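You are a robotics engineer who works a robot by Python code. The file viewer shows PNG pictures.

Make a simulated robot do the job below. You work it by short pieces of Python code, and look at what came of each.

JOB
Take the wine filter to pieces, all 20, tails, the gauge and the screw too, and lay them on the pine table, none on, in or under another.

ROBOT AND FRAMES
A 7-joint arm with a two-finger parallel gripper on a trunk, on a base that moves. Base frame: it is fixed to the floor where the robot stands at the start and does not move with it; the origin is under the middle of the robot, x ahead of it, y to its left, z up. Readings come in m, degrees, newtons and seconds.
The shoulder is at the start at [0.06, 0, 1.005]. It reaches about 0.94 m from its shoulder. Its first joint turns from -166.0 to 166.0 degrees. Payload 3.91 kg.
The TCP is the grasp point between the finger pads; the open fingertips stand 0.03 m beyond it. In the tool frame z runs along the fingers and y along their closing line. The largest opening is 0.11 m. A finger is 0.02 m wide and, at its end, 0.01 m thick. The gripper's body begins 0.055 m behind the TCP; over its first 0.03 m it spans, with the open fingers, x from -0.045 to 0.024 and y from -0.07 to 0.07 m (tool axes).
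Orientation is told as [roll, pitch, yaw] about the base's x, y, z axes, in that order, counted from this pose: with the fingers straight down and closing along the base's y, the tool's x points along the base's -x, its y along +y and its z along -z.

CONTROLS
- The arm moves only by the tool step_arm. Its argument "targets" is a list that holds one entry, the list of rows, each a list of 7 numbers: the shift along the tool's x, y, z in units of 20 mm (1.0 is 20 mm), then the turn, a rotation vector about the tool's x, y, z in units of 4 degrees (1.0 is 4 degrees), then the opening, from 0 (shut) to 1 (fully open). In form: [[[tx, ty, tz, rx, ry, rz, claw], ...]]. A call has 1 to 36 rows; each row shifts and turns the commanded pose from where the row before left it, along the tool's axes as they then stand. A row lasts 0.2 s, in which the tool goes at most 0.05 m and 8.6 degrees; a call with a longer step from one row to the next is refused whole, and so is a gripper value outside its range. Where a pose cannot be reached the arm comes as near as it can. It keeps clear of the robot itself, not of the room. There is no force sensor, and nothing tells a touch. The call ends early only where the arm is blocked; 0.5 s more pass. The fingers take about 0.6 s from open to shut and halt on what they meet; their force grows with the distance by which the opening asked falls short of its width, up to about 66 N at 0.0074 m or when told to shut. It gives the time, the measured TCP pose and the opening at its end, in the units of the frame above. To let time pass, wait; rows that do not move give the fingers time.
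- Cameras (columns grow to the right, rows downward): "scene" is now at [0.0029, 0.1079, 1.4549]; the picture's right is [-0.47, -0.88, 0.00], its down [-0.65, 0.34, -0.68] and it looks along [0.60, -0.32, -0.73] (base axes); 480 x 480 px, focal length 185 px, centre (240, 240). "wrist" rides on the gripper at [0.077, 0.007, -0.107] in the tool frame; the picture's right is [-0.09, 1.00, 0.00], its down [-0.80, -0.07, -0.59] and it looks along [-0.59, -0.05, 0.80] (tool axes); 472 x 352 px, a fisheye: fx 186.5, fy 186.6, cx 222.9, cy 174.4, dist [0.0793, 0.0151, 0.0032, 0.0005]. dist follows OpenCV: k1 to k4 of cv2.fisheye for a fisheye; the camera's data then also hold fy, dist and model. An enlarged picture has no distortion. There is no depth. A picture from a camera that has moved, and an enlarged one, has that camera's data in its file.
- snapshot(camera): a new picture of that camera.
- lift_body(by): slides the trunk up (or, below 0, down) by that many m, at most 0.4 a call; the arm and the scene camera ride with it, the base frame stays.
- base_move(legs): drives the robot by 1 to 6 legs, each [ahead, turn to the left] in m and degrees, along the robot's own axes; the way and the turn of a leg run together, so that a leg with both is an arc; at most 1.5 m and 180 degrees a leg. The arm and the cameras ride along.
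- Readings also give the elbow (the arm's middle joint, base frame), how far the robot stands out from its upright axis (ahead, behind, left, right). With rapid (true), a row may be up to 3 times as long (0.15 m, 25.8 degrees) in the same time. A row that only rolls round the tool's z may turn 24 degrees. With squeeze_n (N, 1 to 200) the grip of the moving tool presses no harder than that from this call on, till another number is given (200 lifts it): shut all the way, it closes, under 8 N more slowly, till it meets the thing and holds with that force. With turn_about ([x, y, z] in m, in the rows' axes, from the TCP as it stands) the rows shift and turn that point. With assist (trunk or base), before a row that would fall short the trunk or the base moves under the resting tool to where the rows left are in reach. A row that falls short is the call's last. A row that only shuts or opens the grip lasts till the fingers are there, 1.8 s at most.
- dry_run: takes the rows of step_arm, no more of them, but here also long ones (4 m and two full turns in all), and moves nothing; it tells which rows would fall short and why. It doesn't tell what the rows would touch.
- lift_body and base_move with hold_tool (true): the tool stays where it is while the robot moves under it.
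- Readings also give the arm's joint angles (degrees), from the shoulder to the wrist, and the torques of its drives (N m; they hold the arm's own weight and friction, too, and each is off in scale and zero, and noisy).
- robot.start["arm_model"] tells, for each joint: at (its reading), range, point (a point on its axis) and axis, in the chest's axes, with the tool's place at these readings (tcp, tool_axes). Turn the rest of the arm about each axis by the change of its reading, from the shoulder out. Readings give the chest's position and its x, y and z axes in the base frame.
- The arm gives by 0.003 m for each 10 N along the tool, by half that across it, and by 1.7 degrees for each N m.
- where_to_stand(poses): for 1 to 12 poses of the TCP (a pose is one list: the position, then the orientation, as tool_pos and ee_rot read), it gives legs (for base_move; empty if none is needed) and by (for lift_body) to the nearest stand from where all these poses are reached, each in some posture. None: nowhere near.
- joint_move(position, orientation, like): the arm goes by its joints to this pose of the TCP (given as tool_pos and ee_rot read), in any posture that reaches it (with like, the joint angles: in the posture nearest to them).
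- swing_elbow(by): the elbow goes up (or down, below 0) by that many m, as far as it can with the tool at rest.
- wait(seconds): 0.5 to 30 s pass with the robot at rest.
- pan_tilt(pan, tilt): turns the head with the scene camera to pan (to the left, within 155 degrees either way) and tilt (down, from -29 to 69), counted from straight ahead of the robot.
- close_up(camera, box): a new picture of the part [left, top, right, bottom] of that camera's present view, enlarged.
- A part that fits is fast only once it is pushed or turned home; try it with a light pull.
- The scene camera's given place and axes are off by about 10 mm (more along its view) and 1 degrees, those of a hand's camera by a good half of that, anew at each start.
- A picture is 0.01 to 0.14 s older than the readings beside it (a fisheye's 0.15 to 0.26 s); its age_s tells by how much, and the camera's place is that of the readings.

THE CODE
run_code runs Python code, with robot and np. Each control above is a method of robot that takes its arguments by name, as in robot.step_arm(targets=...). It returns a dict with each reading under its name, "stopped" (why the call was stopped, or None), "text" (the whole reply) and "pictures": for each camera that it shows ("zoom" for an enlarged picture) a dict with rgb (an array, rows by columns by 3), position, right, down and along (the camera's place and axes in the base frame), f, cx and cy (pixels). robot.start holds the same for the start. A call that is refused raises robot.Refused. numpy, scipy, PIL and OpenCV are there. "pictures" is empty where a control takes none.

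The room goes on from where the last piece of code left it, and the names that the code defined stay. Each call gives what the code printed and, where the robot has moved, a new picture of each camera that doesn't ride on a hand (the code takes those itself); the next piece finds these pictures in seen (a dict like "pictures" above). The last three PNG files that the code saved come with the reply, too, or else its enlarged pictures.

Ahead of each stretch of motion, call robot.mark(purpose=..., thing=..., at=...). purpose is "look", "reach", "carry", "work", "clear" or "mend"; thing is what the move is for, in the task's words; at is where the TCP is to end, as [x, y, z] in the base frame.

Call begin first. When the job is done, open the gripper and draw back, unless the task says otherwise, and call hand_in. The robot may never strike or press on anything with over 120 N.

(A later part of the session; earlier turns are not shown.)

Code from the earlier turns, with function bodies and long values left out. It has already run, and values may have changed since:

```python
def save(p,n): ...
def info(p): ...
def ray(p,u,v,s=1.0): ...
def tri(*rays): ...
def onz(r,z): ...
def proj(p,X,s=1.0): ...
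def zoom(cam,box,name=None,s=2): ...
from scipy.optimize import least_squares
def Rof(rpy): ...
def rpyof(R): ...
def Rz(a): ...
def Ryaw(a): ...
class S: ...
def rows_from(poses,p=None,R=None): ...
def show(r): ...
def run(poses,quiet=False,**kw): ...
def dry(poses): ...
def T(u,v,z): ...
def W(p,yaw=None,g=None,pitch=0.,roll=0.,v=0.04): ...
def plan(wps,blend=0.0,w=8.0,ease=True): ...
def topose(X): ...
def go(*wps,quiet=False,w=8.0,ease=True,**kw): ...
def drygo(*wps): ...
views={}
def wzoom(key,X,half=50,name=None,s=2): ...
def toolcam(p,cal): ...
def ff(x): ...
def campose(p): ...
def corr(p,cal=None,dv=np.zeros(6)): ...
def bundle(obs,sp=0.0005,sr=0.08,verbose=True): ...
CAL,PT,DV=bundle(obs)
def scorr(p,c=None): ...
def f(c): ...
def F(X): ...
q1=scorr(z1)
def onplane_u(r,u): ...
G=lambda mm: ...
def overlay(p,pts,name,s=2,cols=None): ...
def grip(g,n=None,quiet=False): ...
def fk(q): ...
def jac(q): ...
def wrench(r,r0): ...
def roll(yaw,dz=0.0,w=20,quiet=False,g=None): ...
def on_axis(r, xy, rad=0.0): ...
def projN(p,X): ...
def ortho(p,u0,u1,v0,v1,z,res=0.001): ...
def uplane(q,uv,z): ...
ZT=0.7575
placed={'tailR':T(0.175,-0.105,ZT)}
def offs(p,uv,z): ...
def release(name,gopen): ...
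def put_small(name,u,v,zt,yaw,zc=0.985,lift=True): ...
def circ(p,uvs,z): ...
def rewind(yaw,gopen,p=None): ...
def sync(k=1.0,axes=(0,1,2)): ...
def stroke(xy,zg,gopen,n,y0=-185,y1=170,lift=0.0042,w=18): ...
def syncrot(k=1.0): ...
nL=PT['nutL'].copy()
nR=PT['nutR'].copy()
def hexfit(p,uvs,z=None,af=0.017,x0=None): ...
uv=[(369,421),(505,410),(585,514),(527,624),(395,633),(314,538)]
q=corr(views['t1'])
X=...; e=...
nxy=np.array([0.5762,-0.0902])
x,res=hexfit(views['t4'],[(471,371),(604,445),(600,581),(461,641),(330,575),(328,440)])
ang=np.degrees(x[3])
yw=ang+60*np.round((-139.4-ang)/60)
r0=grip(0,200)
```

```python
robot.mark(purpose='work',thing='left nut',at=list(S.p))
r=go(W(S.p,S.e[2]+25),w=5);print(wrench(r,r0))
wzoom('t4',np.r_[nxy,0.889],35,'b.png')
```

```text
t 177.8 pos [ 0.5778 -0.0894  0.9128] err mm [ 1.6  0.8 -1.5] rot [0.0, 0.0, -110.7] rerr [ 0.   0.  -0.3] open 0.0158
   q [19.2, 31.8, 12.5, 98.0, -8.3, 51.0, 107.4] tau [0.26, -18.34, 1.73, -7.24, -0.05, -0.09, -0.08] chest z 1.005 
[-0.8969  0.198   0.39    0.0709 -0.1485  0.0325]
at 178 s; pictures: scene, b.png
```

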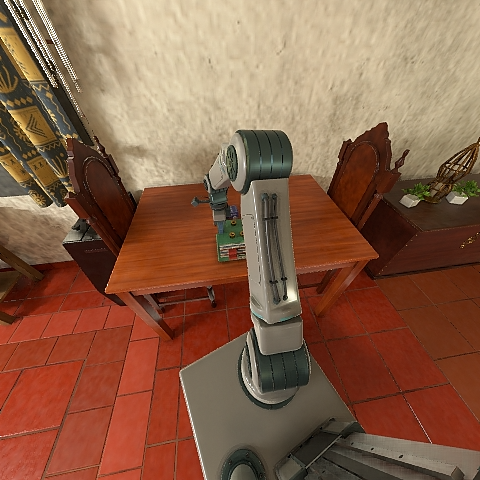

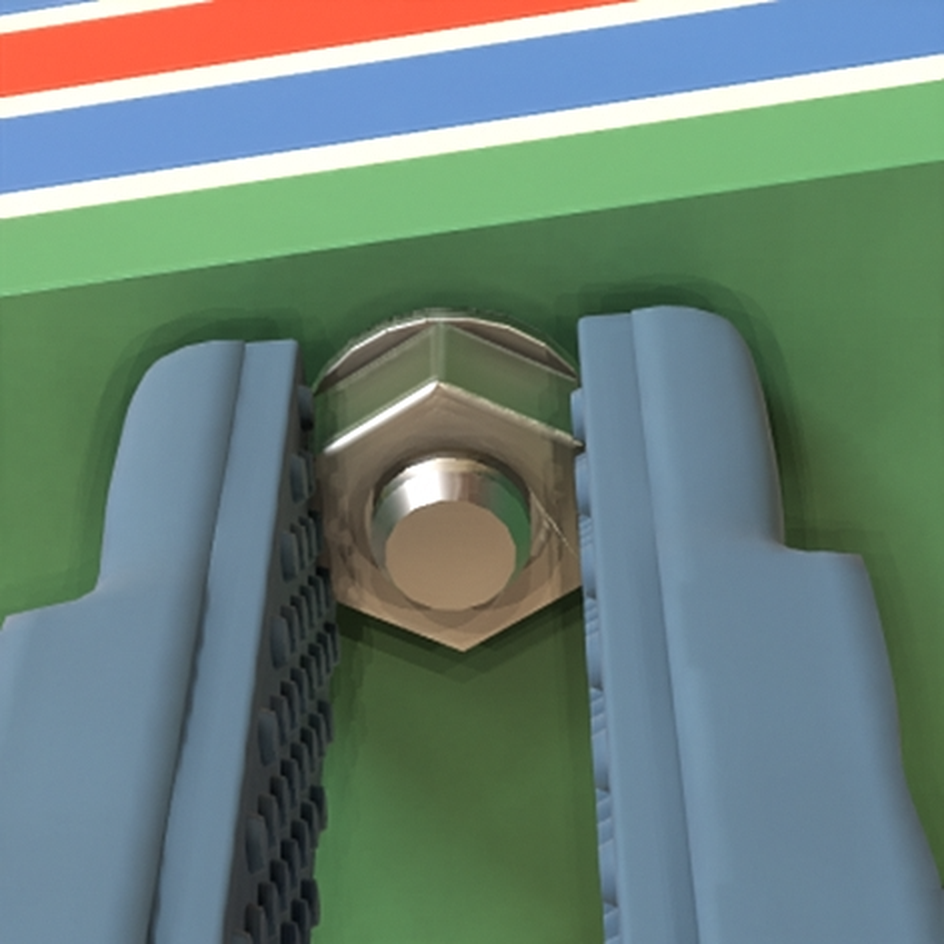

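```python
r=go(W(S.p+[0,0,0.0012],184.6),w=18)
zg=0.9143+0.0012
for i in range(2):
    rise=stroke(nxy,zg,27,200,y0=-175.4,y1=184.6,lift=0.0035)
    if rise>0.003: break
    zg+=0.0015
wzoom('t4',np.r_[nxy,0.892],35,'b.png')
sb=zoom('scene',[208,215,238,245],'c.png')
```

```text
t 181.7 pos [ 0.576  -0.0899  0.9144] err mm [-0.2  0.3 -1.1] rot [-0.2, -0.1, -175.3] rerr [0.2 0.1 0.1] open 0.0157
   q [55.7, 57.5, 75.1, 97.8, -58.2, 73.3, -151.7] tau [0.43, -18.04, 7.79, -5.21, -0.09, -0.04, -0.02] chest z 1.005 
t 186.4 pos [ 0.576  -0.0896  0.9141] err mm [-0.2  0.6 -1.4] rot [-0.3, 0.1, -175.6] rerr [ 0.3 -0.1 -0.2] open 0.0268
   q [8.0, 31.2, -2.6, 97.9, 2.1, 50.9, 164.0] tau [0.0, -18.64, -0.04, -7.67, 0.05, 0.01, -0.02] chest z 1.0044 
t 191.5 pos [ 0.5777 -0.0905  0.9156] err mm [ 1.5 -0.3 -2.4] rot [-0.1, -0.1, -175.4] rerr [ 0.1  0.1 -0. ] open 0.016
   q [55.8, 57.7, 75.5, 97.8, -58.4, 73.7, -151.6] tau [0.81, -20.93, 10.28, -7.12, -0.17, -0.12, 0.0] chest z 1.006 
   >> opening 0.016 rise mm 1.6 of 3.5
t 196.1 pos [ 0.5772 -0.0909  0.9165] err mm [ 1.  -0.7 -0.5] rot [-0.4, 0.2, -175.9] rerr [ 0.4 -0.2 -0.5] open 0.0267
   q [8.4, 31.0, -2.2, 97.8, 2.0, 51.2, 164.3] tau [0.52, -18.44, 0.27, -7.79, -0.09, 0.0, -0.09] chest z 1.005 
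t 201.2 pos [ 0.5766 -0.09    0.9188] err mm [ 0.4  0.2 -1.3] rot [0.0, 0.0, -175.6] rerr [ 0.   0.  -0.2] open 0.0156
   q [56.0, 57.3, 75.8, 97.7, -58.1, 73.9, -151.5] tau [0.76, -19.54, 9.3, -5.48, 0.33, 0.41, -0.01] chest z 1.0049 
   >> opening 0.0157 rise mm 1.9 of 3.5
at 201 s; pictures: scene, b.png, c.png
```

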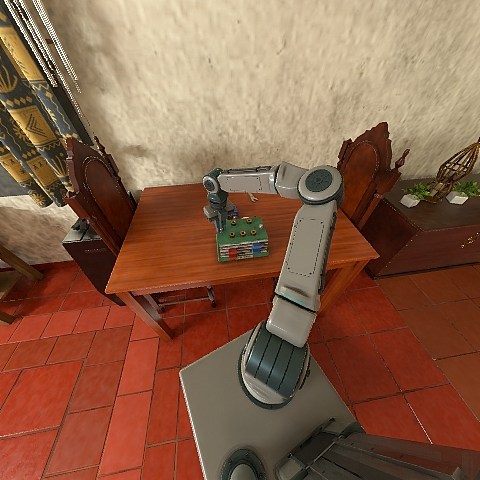

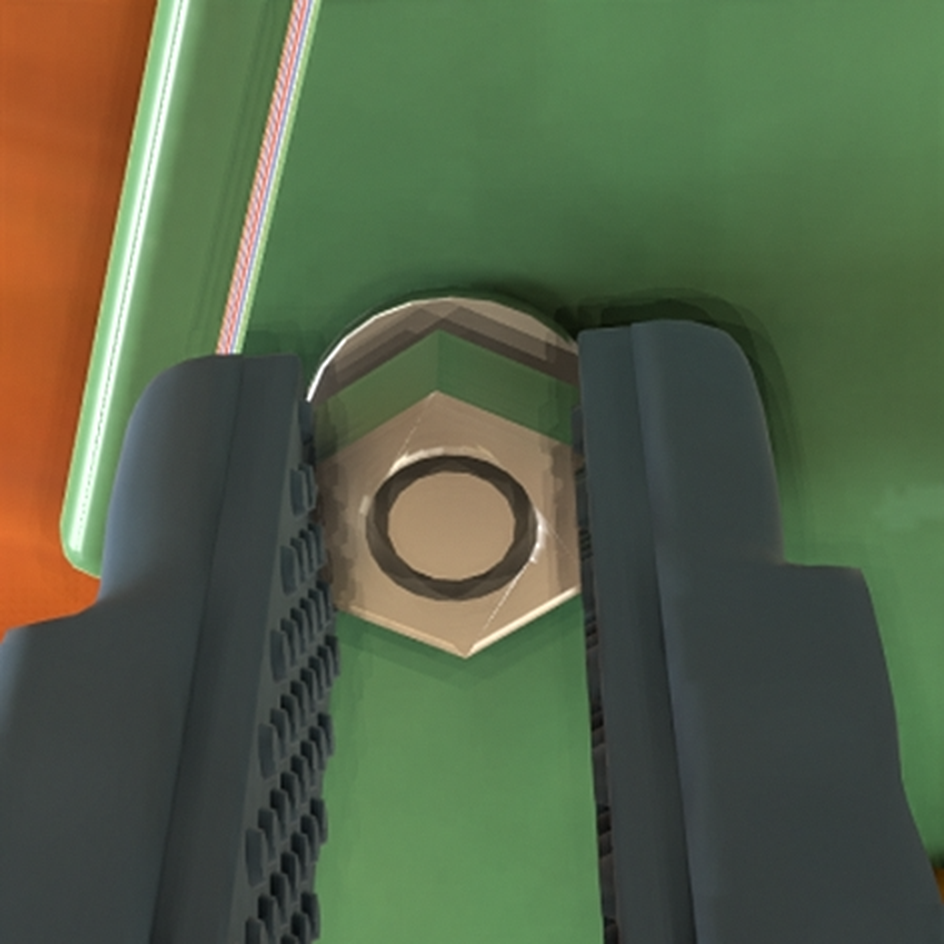

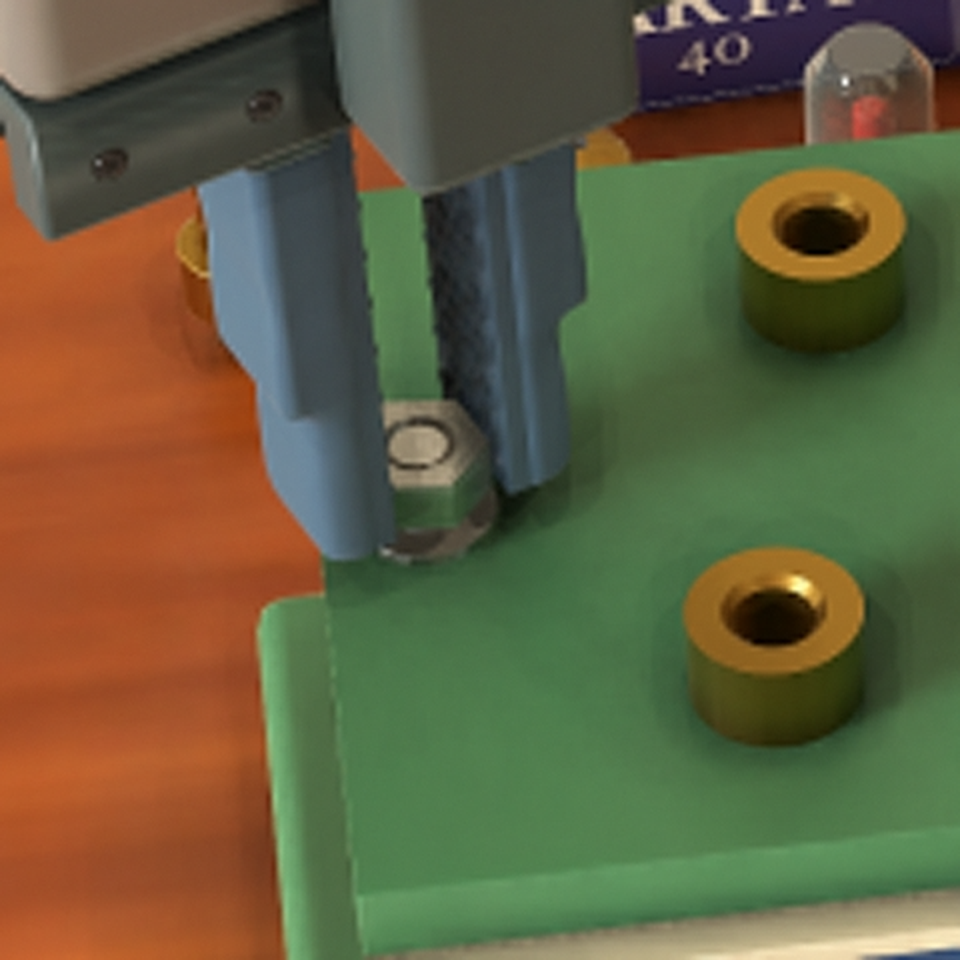

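```python
for i in range(3):
    rise=stroke(nxy,zg,27,200,y0=-175.4,y1=184.6,lift=0.004)
    if rise>0.0032: break
    zg+=0.0015
print(zg)
wzoom('t4',np.r_[nxy,0.895],35,'b.png')
sb=zoom('scene',[208,215,238,245],'c.png')
```

```text
t 206.0 pos [ 0.5781 -0.0902  0.9204] err mm [1.9 0.  1.9] rot [-0.4, 0.1, -175.7] rerr [ 0.4 -0.1 -0.3] open 0.0268
   q [9.8, 30.7, -0.3, 97.6, 0.8, 51.7, 165.2] tau [0.53, -18.89, 0.34, -7.82, -0.03, 0.1, -0.1] chest z 1.0051 
t 211.2 pos [ 0.5764 -0.0897  0.9208] err mm [ 0.2  0.5 -3. ] rot [0.0, -0.2, -175.7] rerr [-0.   0.2 -0.3] open 0.0155
   q [56.1, 58.0, 76.5, 97.5, -58.6, 74.7, -151.2] tau [1.09, -20.02, 9.34, -6.8, -0.25, -0.02, -0.05] chest z 1.007 
   >> opening 0.0155 rise mm 0.3 of 4.0
t 216.0 pos [ 0.5771 -0.0907  0.921 ] err mm [ 0.9 -0.5  1. ] rot [-0.3, 0.4, -176.0] rerr [ 0.3 -0.4 -0.6] open 0.0267
   q [9.5, 30.6, -0.8, 97.8, 1.1, 51.4, 165.2] tau [0.05, -19.01, 0.49, -7.23, -0.08, -0.06, -0.08] chest z 1.0041 
t 221.1 pos [ 0.577  -0.0902  0.9216] err mm [ 0.8  0.  -3.1] rot [-0.1, -0.2, -175.7] rerr [ 0.1  0.2 -0.3] open 0.016
   q [56.2, 57.9, 76.7, 97.4, -58.5, 74.9, -151.2] tau [1.06, -21.06, 10.39, -7.47, -0.28, -0.16, -0.03] chest z 1.0045 
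   >> opening 0.016 rise mm 0.5 of 4.0
t 225.7 pos [ 0.5771 -0.0899  0.9219] err mm [0.9 0.3 0.4] rot [-0.4, -0.1, -176.1] rerr [ 0.4  0.1 -0.7] open 0.0268
   q [8.9, 30.7, -1.5, 97.4, 1.4, 52.1, 165.0] tau [0.41, -18.09, 0.34, -7.58, 0.05, -0.06, -0.05] chest z 1.0039 
t 230.9 pos [ 0.5761 -0.0902  0.9255] err mm [-0.1  0.  -0.3] rot [-0.2, 0.1, -175.5] rerr [ 0.2 -0.1 -0.1] open 0.0159
   q [56.5, 57.8, 77.1, 97.4, -58.4, 75.0, -151.5] tau [-0.32, -17.96, 7.71, -5.04, -0.04, -0.07, -0.02] chest z 1.0052 
   >> opening 0.0159 rise mm 3.7 of 4.0
0.9214999999999998
at 231 s; pictures: scene, b.png, c.png
```

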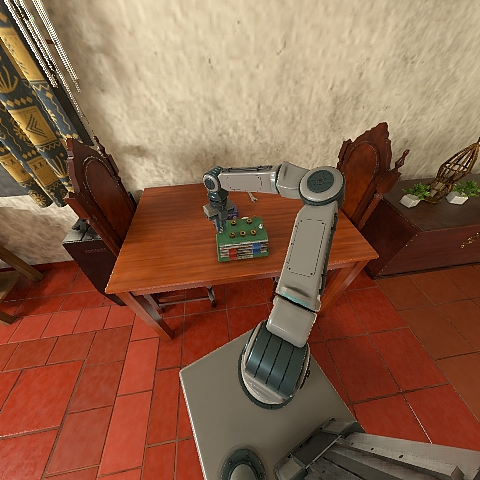

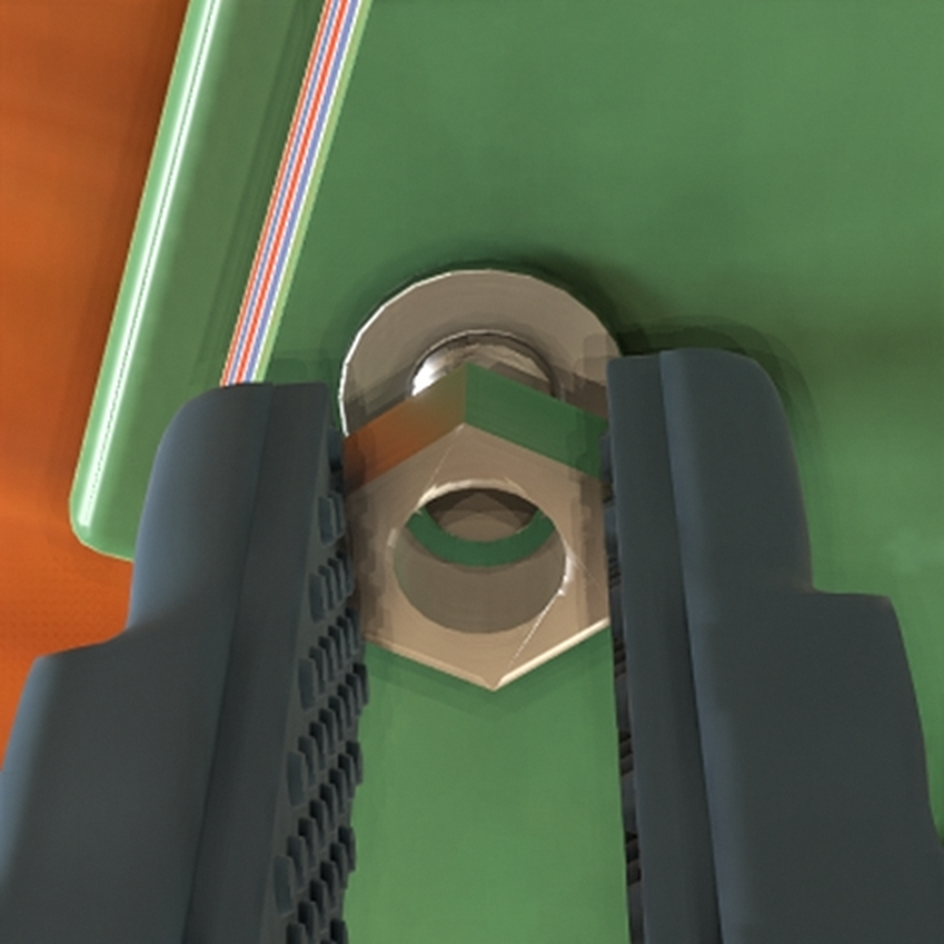

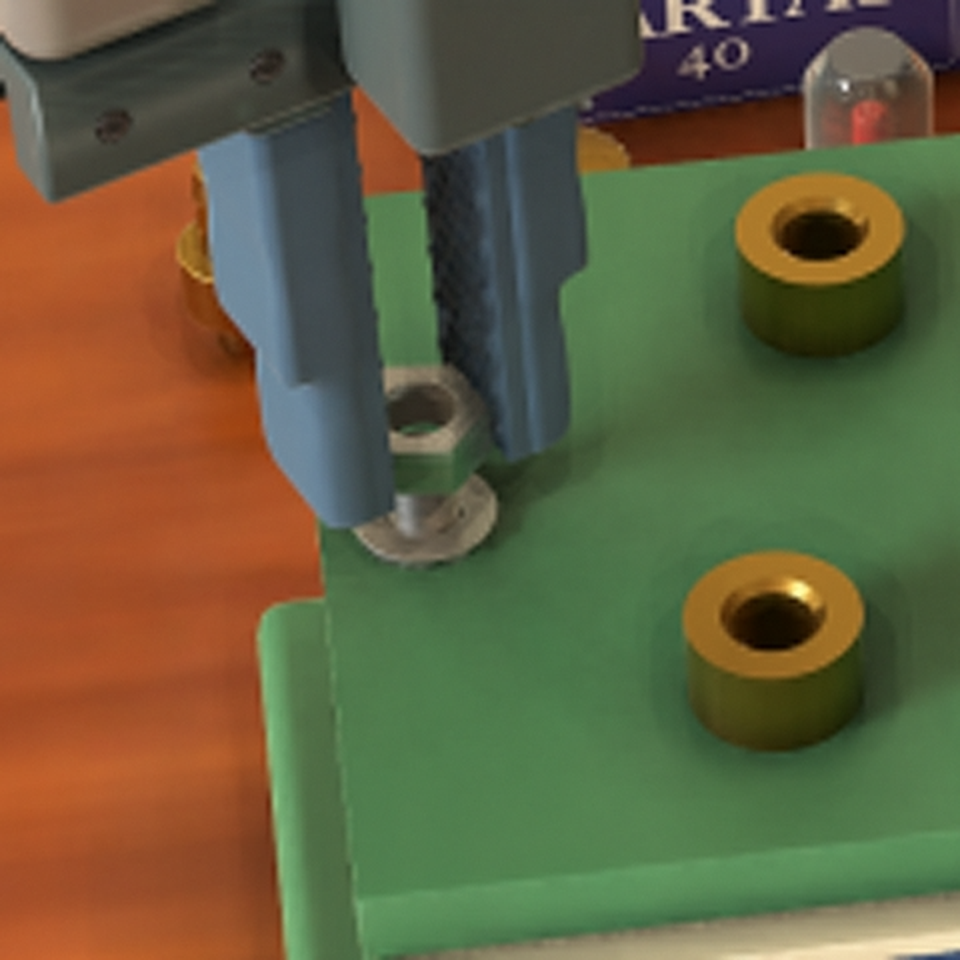

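```python
sync(0.6)
def put_small(name,u,v,zt,yaw,zc=0.985,lift=True,du=0.0):
    robot.mark(purpose='carry',thing=name,at=list(T(u,v,zt)))
    p0=S.p.copy()
    pre=[W(p0+[0,0,0.012],v=0.01),W([p0[0],p0[1],zc],v=0.03)] if lift else []
    r0=go(*pre,W(T(u-du,v,zc-0.005),yaw),W(T(u,v,0.88)),W(T(u,v,zt+0.016)),W(T(u,v,zt+0.005),v=0.008),quiet=True)
    e0=r0['tool_pos'][2]-zt-0.005
    for i in range(6):
        r=go(W(T(u,v,zt-0.0015-0.002*i-0.6*e0),v=0.005),quiet=True)
        ez=r['tool_pos'][2]-S.p[2]-e0;fz=wrench(r,r0)[2]
        print('z',S.p[2],'meas',r['tool_pos'][2],'ez',round(ez*1000,1),'fz',round(fz,1))
        if fz<-2.0 or ez>0.002: placed[name]=T(u,v,ZT); return True
    return False
ok=put_small('left nut',0.138,0.115,0.790,161,zc=0.95)
if ok:
    wzoom('t4',placed['left nut'],40,'b.png')
    release('left nut',28)
    robot.mark(purpose='reach',thing='left washer',at=[nL[0],nL[1],0.91])
    go(W(S.p+[0,0,0.05],v=0.025),W(T(0.135,0.11,0.945),161,G(32)),W(np.r_[nxy,0.945]),W(np.r_[nxy,0.928],v=0.02))
    p=wzoom('t1',np.r_[nxy,0.885],35,'a.png')
```

```text
z 0.7890400000000001 meas 0.7916 ez 3.5 fz -4.5
t 237.5 pos [ 0.5776 -0.0896  0.9294] err mm [1.4 0.6 1.4] rot [-0.1, -0.3, 160.4] rerr [ 0.2  0.3 -0.6] open 0.032
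   q [55.4, 54.9, 74.0, 97.1, -55.1, 72.9, -129.4] tau [-0.16, -17.4, 7.22, -5.44, 0.06, 0.1, -0.09] chest z 1.0058
at 237 s; pictures: scene, b.png, a.png
```

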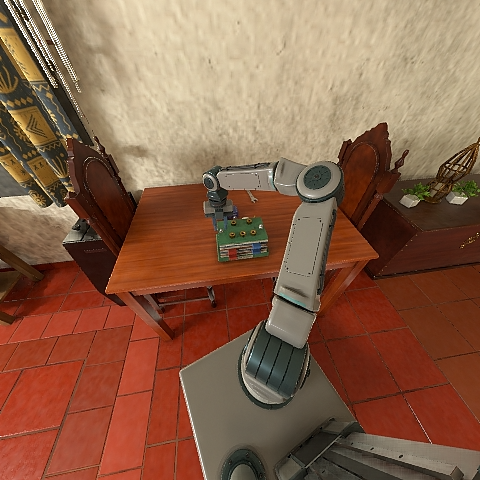

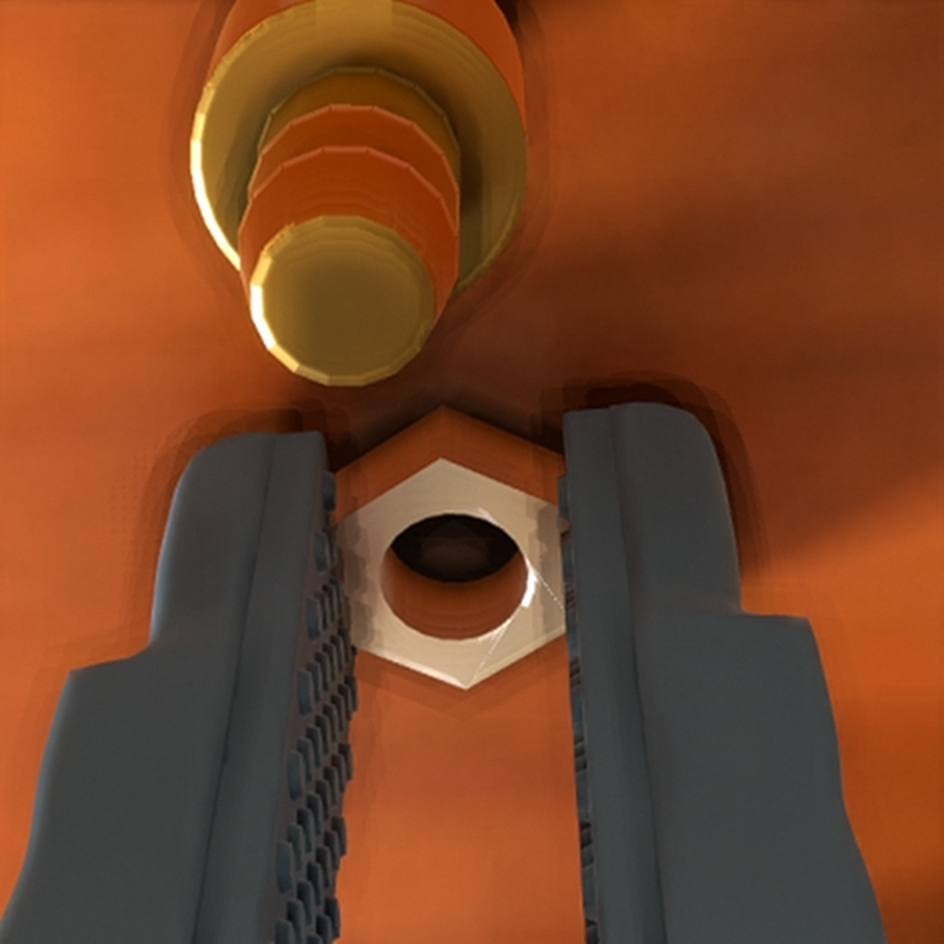

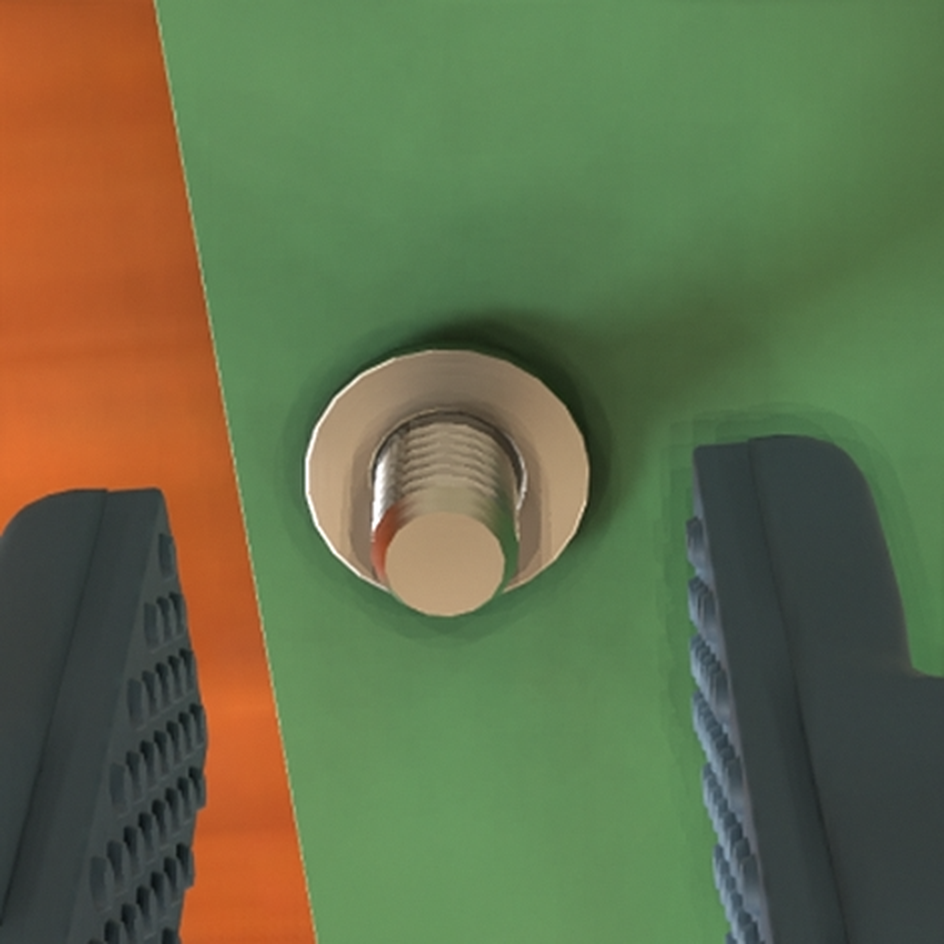

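```python
d,c=circ(views['t1'],[(306,475),(589,470),(445,349),(350,385),(545,385)],0.8815);print(d,c)
sync(0.6);syncrot(0.6)
r00=S.last
r=go(W(np.r_[nxy+[0.0003,0],0.914],g=G(27),v=0.012),W(np.r_[nxy+[0.0003,0],0.9095],v=0.004));print(wrench(r,r00))
wzoom('t2',np.r_[nxy,0.885],35,'a.png')
```

```text
[-0.0004 -0.0003] [ 0.5772 -0.0898  0.0099]
t 238.5 pos [ 0.5776 -0.0901  0.9121] err mm [1.1 0.1 2.6] rot [-0.1, -0.2, 160.4] rerr [ 0.   0.  -0.2] open 0.0279
   q [54.9, 55.9, 72.4, 97.9, -56.4, 71.1, -128.8] tau [0.4, -15.44, 5.3, -2.84, 0.01, -0.12, -0.04] chest z 1.006 
[-2.0453  0.3249 -7.5891 -0.0114 -0.5862 -0.0467]
at 239 s; pictures: scene, a.png
```

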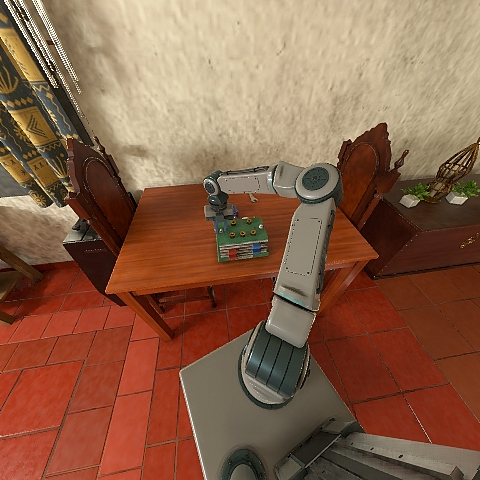

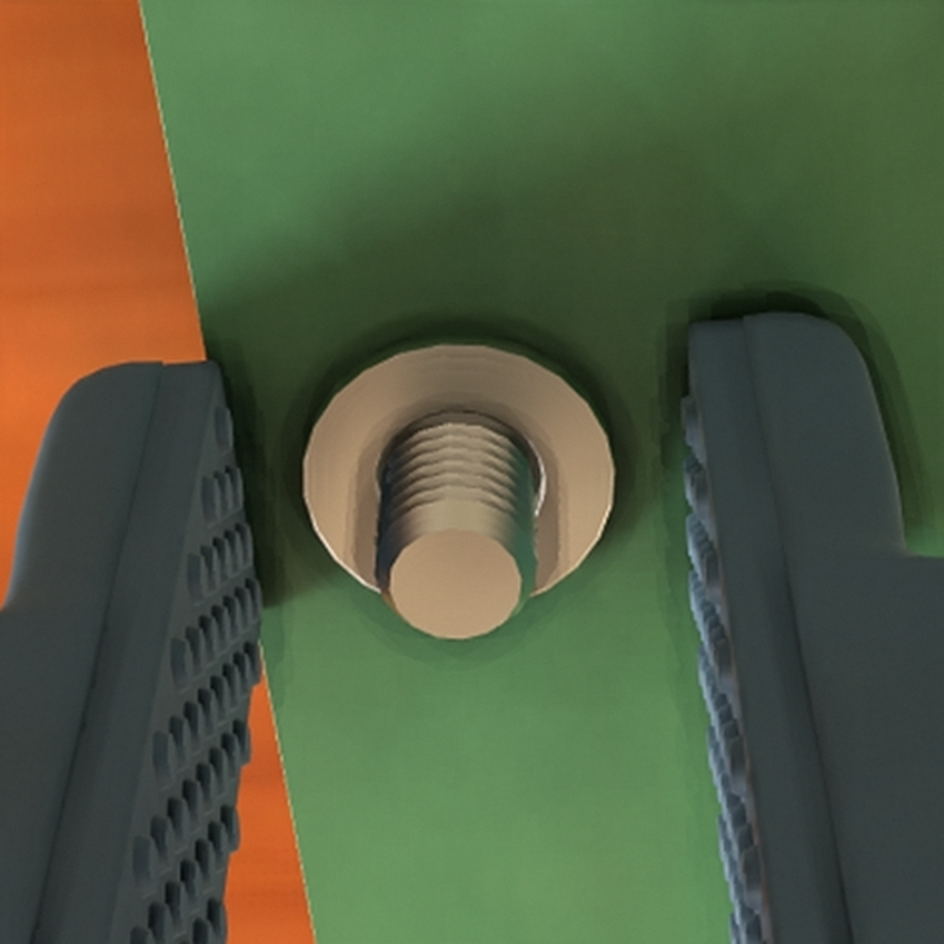

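```python
go(W([S.p[0],S.p[1],0.9108],g=G(24),v=0.005),quiet=True)
r0=grip(0,20)
robot.mark(purpose='carry',thing='left washer',at=list(T(0.138,0.07,0.79)))
r=go(W(S.p+[0,0,0.018],v=0.006));print(wrench(r,r0))
wzoom('t2',np.r_[nxy,0.895],35,'a.png')
sb=zoom('scene',[208,215,238,245],'c.png')
```

```text
t 240.1 pos [ 0.5774 -0.0897  0.9121] err mm [0.9 0.5 1.3] rot [-0.1, -0.1, 160.5] rerr [ 0.  -0.1 -0.1] open 0.019
   q [55.0, 55.7, 72.5, 98.1, -56.4, 70.9, -128.7] tau [0.09, -16.11, 5.8, -3.45, 0.08, 0.11, -0.07] chest z 1.0058 
t 241.4 pos [ 0.5761 -0.0908  0.9282] err mm [-0.4 -0.6 -0.6] rot [-0.1, -0.1, 160.5] rerr [ 0.  -0.1 -0.1] open 0.019
   q [55.4, 54.5, 73.5, 97.3, -54.9, 72.3, -129.6] tau [0.2, -18.18, 7.37, -5.42, -0.01, 0.08, -0.07] chest z 1.0058 
[ 1.3435 -0.712   6.1472  0.0719  0.1842 -0.002 ]
at 241 s; pictures: scene, a.png, c.png
```

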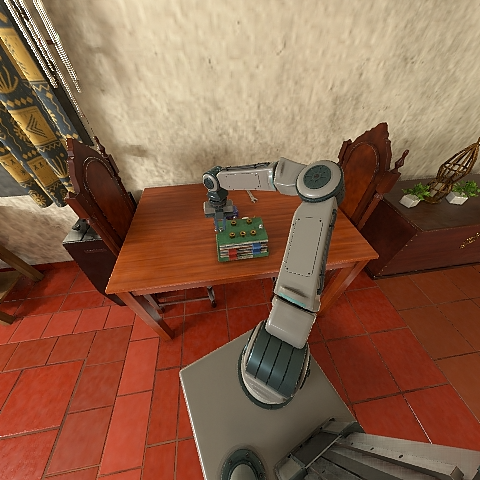

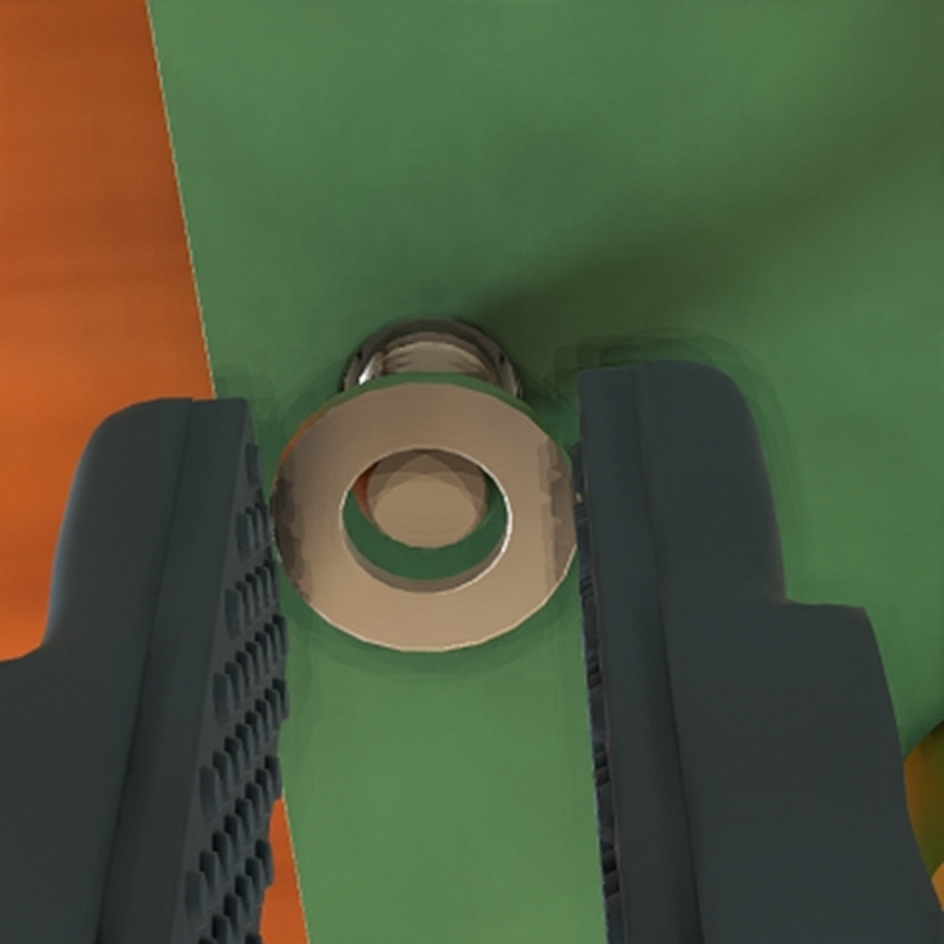

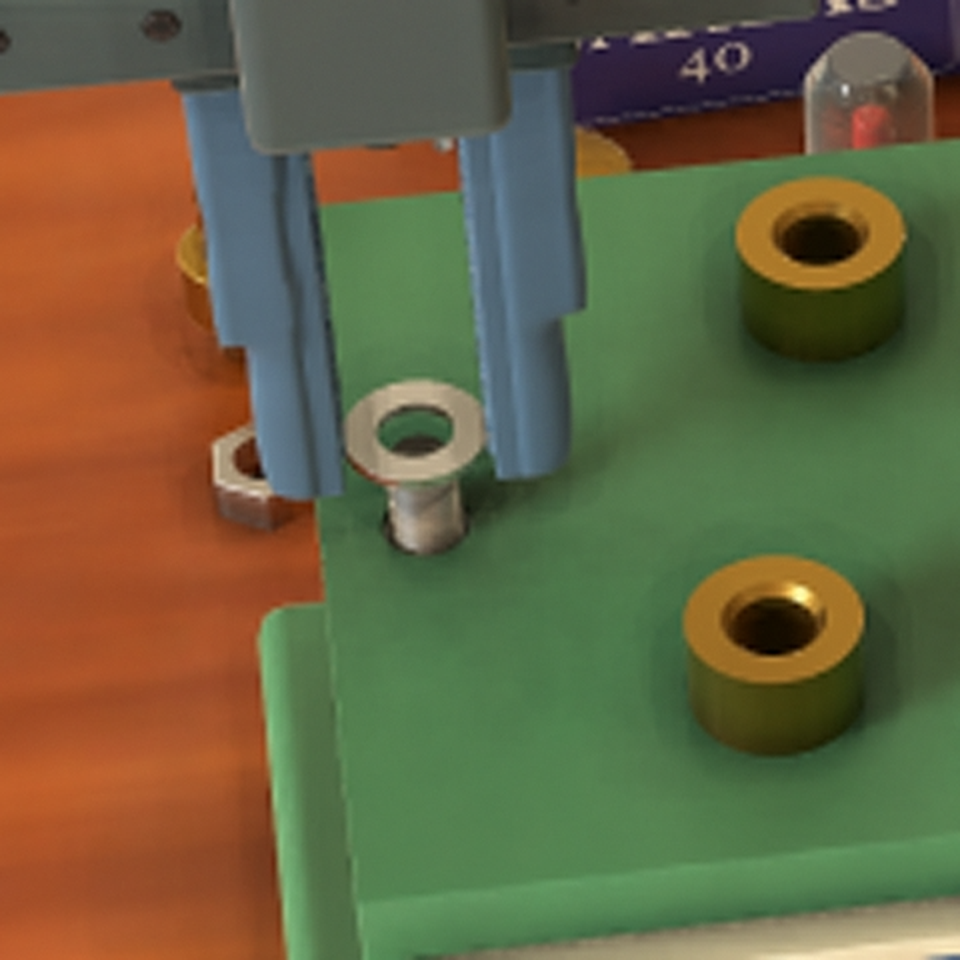

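```python
go_=None
p0=S.p.copy()
ok=put_small('left washer',0.138,0.066,0.7895,161,zc=0.95)
if ok:
    release('left washer',28)
    nxy=nR[:2]+[-0.0012,0]
    robot.mark(purpose='reach',thing='right nut',at=[nxy[0],nxy[1],0.914])
    go(W(S.p+[0,0,0.05],v=0.025),W(T(0.135,0.06,0.95),155,G(30)),quiet=True)
    wzoom('t2',placed['left washer']+[0,0,0.0],60,'b.png')
    go(W(np.r_[nxy,0.945],-165,G(30)),w=18,rapid=True)
    p=wzoom('t1',np.r_[nxy,0.889],35,'a.png')
```

```text
z 0.78938 meas 0.79 ez 2.9 fz -3.8
t 252.2 pos [ 0.5184 -0.2621  0.943 ] err mm [-0.  -0.8 -2. ] rot [0.1, 0.3, -165.0] rerr [-0.  -0.3 -0. ] open 0.0297
   q [34.8, 29.4, 6.8, 95.8, -3.8, 54.8, 138.3] tau [0.58, -17.96, 1.01, -8.11, -0.08, 0.1, -0.06] chest z 1.005
at 252 s; pictures: scene, b.png, a.png
```

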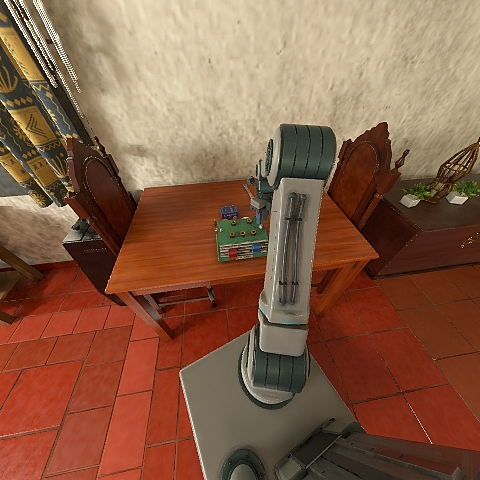

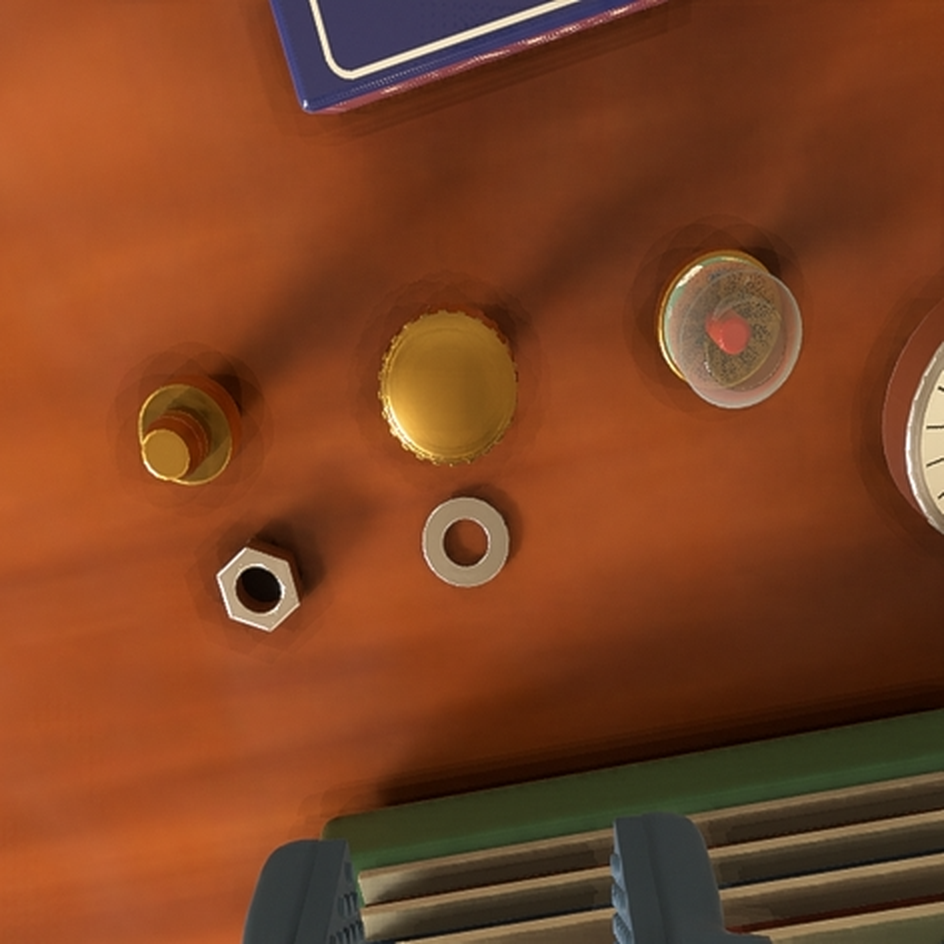

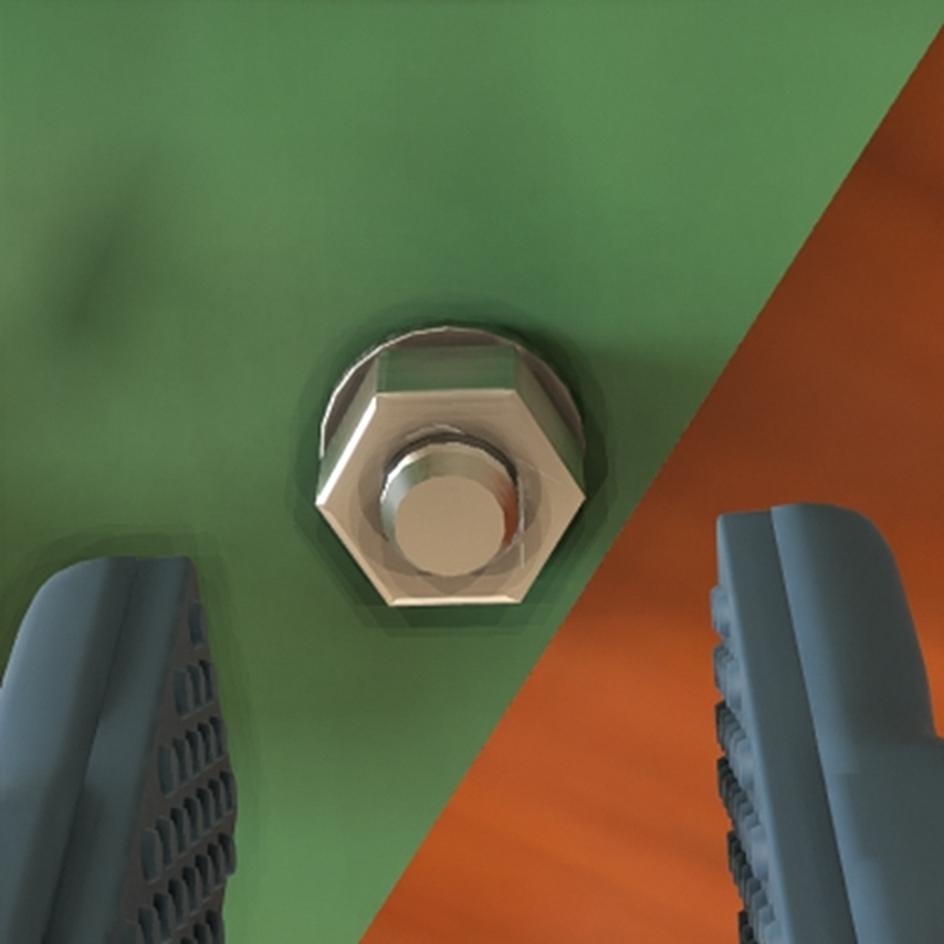

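```python
x,res=hexfit(views['t1'],[(377,392),(516,390),(585,497),(520,603),(389,605),(316,502)]);print(x,np.degrees(x[3]),res)
x2,_=hexfit(views['t1'],[(377,392),(516,390),(585,497),(520,603),(389,605),(316,502)],0.8895);print(x2)
ang=np.degrees(x[3]);yw=ang+60*np.round((-190-ang)/60);print(yw)
nxy=x2[:2].copy()
sync(0.5);syncrot(0.6)
r=drygo(W(np.r_[nxy,0.925],yw,G(27),v=0.02),W(np.r_[nxy,0.9145],v=0.012))
if 'every row' in r['text']:
    go(W(np.r_[nxy,0.925],yw,G(27),v=0.02),W(np.r_[nxy,0.9145],v=0.012))
    r0=grip(0,200)
    wzoom('t3',np.r_[nxy,0.889],35,'a.png')
    if r0['opening']<0.0168:
        robot.mark(purpose='work',thing='right nut',at=list(S.p))
        r=go(W(S.p,yw+25),w=5);print(wrench(r,r0))
        wzoom('t4',np.r_[nxy,0.889],35,'b.png')
```

```text
[ 0.5193 -0.2605  0.8887  0.7219  0.017 ] 41.35943575220527 [ 0.4  0.3  0.2 -0.7  0.4  0.4 -0.4 -0.8 -0.4 -0.2 -0.2  1. ]
[ 0.5197 -0.2604  4.7384  0.7219  0.0169]
-198.6405642477947
every row is in reach
t 254.5 pos [ 0.5198 -0.2603  0.9137] err mm [ 0.1  0.1 -0.8] rot [-0.3, 0.1, 161.0] rerr [ 0.3 -0.2 -0.4] open 0.0327
   q [27.6, 31.7, -2.8, 97.2, 2.1, 51.2, 167.7] tau [0.18, -18.43, -0.02, -7.75, 0.0, 0.02, -0.06] chest z 1.0049 
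t 255.0 pos [ 0.5197 -0.2608  0.9137] err mm [ 0.  -0.4 -0.8] rot [-0.2, 0.1, 161.0] rerr [ 0.2 -0.2 -0.4] open 0.0158
   q [27.5, 31.7, -2.8, 97.2, 2.1, 51.1, 167.8] tau [-0.42, -18.66, 0.64, -7.7, 0.21, 0.19, -0.04] chest z 1.0049 
t 256.5 pos [ 0.5197 -0.2605  0.9138] err mm [ 0.  -0.1 -0.7] rot [-0.1, 0.1, -174.0] rerr [ 0.1 -0.1 -0.4] open 0.0158
   q [31.2, 31.7, 2.1, 97.1, -1.3, 51.2, 145.4] tau [0.44, -18.75, 0.55, -7.77, -0.2, 0.13, -0.08] chest z 1.0049 
[-0.4224 -1.1264  0.0112 -0.1875  0.0755  0.0472]
at 256 s; pictures: scene, a.png, b.png
```

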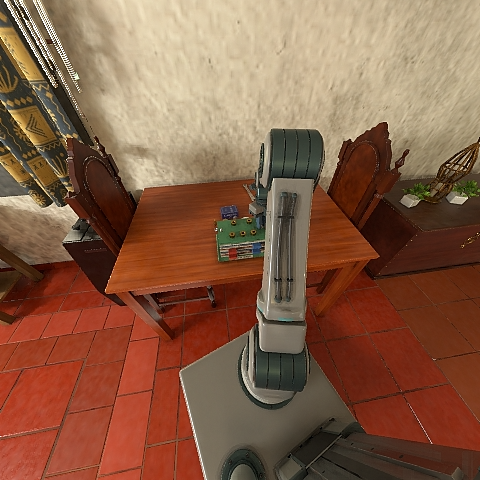

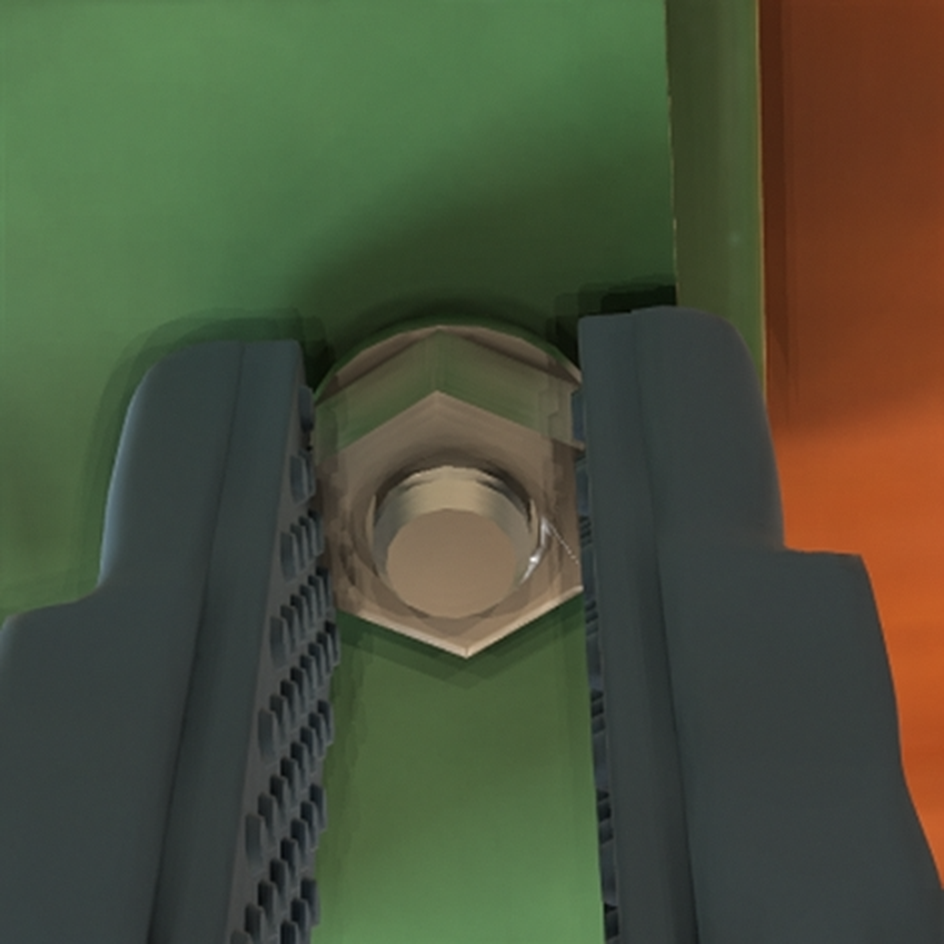

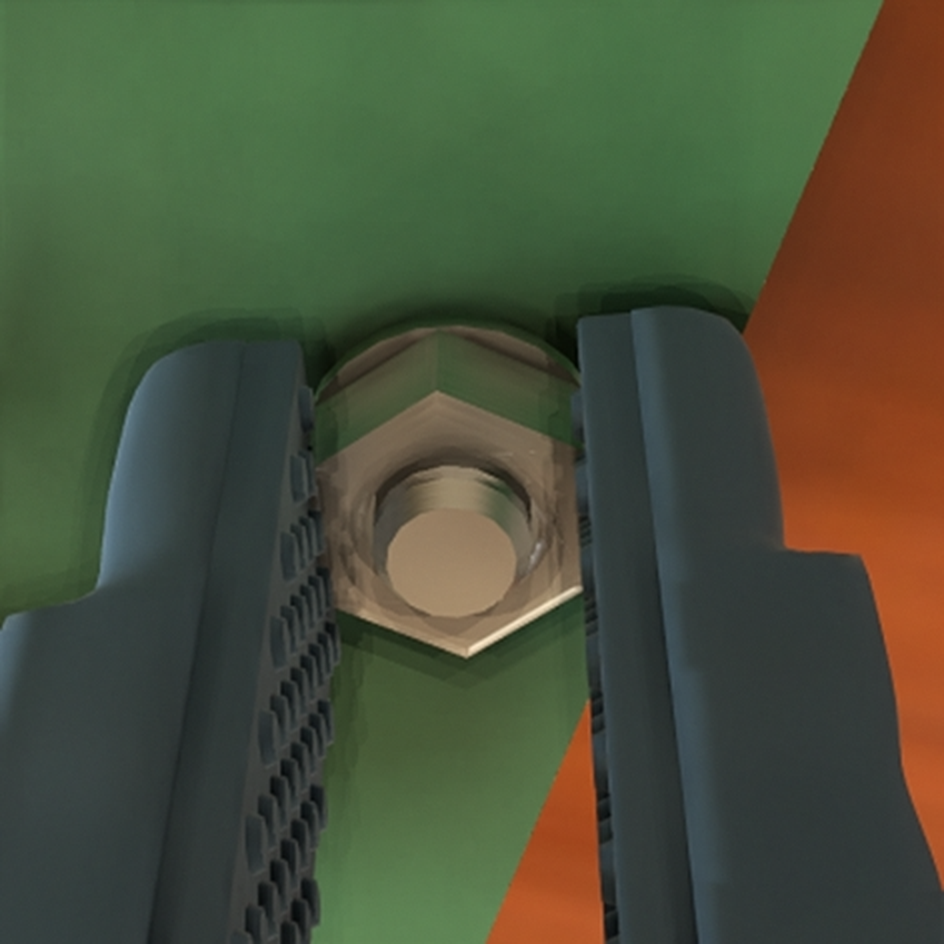

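```python
r=go(W(S.p+[0,0,0.0015],166),w=18)
zg=0.9145+0.0015
for i in range(5):
    rise=stroke(nxy,zg,27,200,y0=-194,y1=166,lift=0.002 if i<2 else 0.004)
    if i>=2 and rise>0.003 and S.last['joint torques'][1]>-19.0: break
    zg+=0.0015
    if i==3: break
print(zg)
wzoom('t4',np.r_[nxy,0.895],35,'b.png')
```

```text
t 260.8 pos [ 0.5193 -0.2605  0.9154] err mm [-0.4 -0.1 -0.6] rot [0.0, 0.0, 166.1] rerr [0.  0.  0.1] open 0.0158
   q [75.0, 57.6, 75.0, 97.1, -58.3, 73.5, -153.1] tau [-0.73, -18.14, 8.72, -4.81, 0.11, -0.36, -0.01] chest z 1.0051 
t 265.3 pos [ 0.5197 -0.2605  0.9158] err mm [ 0.  -0.1 -0.2] rot [-0.4, 0.0, 165.7] rerr [ 0.4 -0.1 -0.3] open 0.0266
   q [27.9, 31.6, -2.4, 96.9, 2.0, 51.7, 163.1] tau [0.85, -19.07, -0.04, -7.32, -0.1, 0.01, -0.09] chest z 1.0042 
t 270.5 pos [ 0.5197 -0.2609  0.9171] err mm [ 0.  -0.5 -0.8] rot [0.0, 0.1, 165.7] rerr [-0.  -0.1 -0.3] open 0.0158
   q [75.2, 57.8, 75.6, 97.0, -58.5, 74.0, -152.7] tau [-0.02, -18.39, 7.46, -5.29, -0.22, 0.19, -0.06] chest z 1.0043 
   >> opening 0.0158 rise mm 1.4 of 2.0
t 275.1 pos [ 0.5199 -0.2612  0.9167] err mm [ 0.2 -0.8 -0.8] rot [-0.1, -0.3, 165.5] rerr [ 0.2  0.3 -0.5] open 0.0265
   q [27.7, 31.5, -2.5, 96.7, 1.7, 52.1, 163.6] tau [0.53, -18.5, 0.37, -7.86, -0.09, 0.06, -0.09] chest z 1.0039 
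t 280.2 pos [ 0.5205 -0.262   0.9185] err mm [ 0.8 -1.6 -0.4] rot [0.0, -0.2, 165.9] rerr [ 0.   0.2 -0.1] open 0.0157
   q [75.3, 58.3, 76.1, 96.8, -58.9, 74.7, -152.6] tau [0.37, -18.39, 7.47, -5.41, -0.17, 0.13, -0.05] chest z 1.0068 
   >> opening 0.0157 rise mm 1.8 of 2.0
t 284.8 pos [ 0.5194 -0.2601  0.918 ] err mm [-0.3  0.3 -1. ] rot [-0.1, -0.1, 165.5] rerr [ 0.1  0.1 -0.5] open 0.0267
   q [28.1, 31.3, -2.0, 96.9, 1.4, 52.0, 163.8] tau [-0.16, -18.49, 0.03, -7.81, -0.09, 0.06, -0.04] chest z 1.0056 
t 289.9 pos [ 0.5184 -0.2597  0.9196] err mm [-1.3  0.7 -2.7] rot [0.0, -0.4, 165.8] rerr [ 0.1  0.4 -0.2] open 0.0157
   q [75.4, 58.2, 76.5, 96.7, -58.8, 75.2, -152.5] tau [1.25, -21.47, 10.53, -7.58, -0.45, -0.24, -0.04] chest z 1.0052 
   >> opening 0.0157 rise mm 1.8 of 4.0
t 294.4 pos [ 0.5194 -0.26    0.9199] err mm [-0.3  0.4 -0.6] rot [-0.3, 0.2, 165.6] rerr [ 0.2 -0.3 -0.4] open 0.0267
   q [28.4, 31.0, -1.7, 97.0, 1.6, 51.9, 163.4] tau [0.13, -19.15, 0.22, -7.31, -0.1, -0.07, -0.08] chest z 1.0053 
t 299.6 pos [ 0.5193 -0.261   0.9233] err mm [-0.4 -0.6 -0.8] rot [0.0, -0.2, 165.7] rerr [ 0.   0.2 -0.3] open 0.0158
   q [75.3, 57.7, 76.1, 96.7, -58.2, 74.9, -152.8] tau [0.7, -21.36, 9.93, -7.09, -0.54, -0.01, -0.05] chest z 1.0052 
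   >> opening 0.0158 rise mm 2.9 of 4.0
0.9219999999999997
at 300 s; pictures: scene, b.png
```

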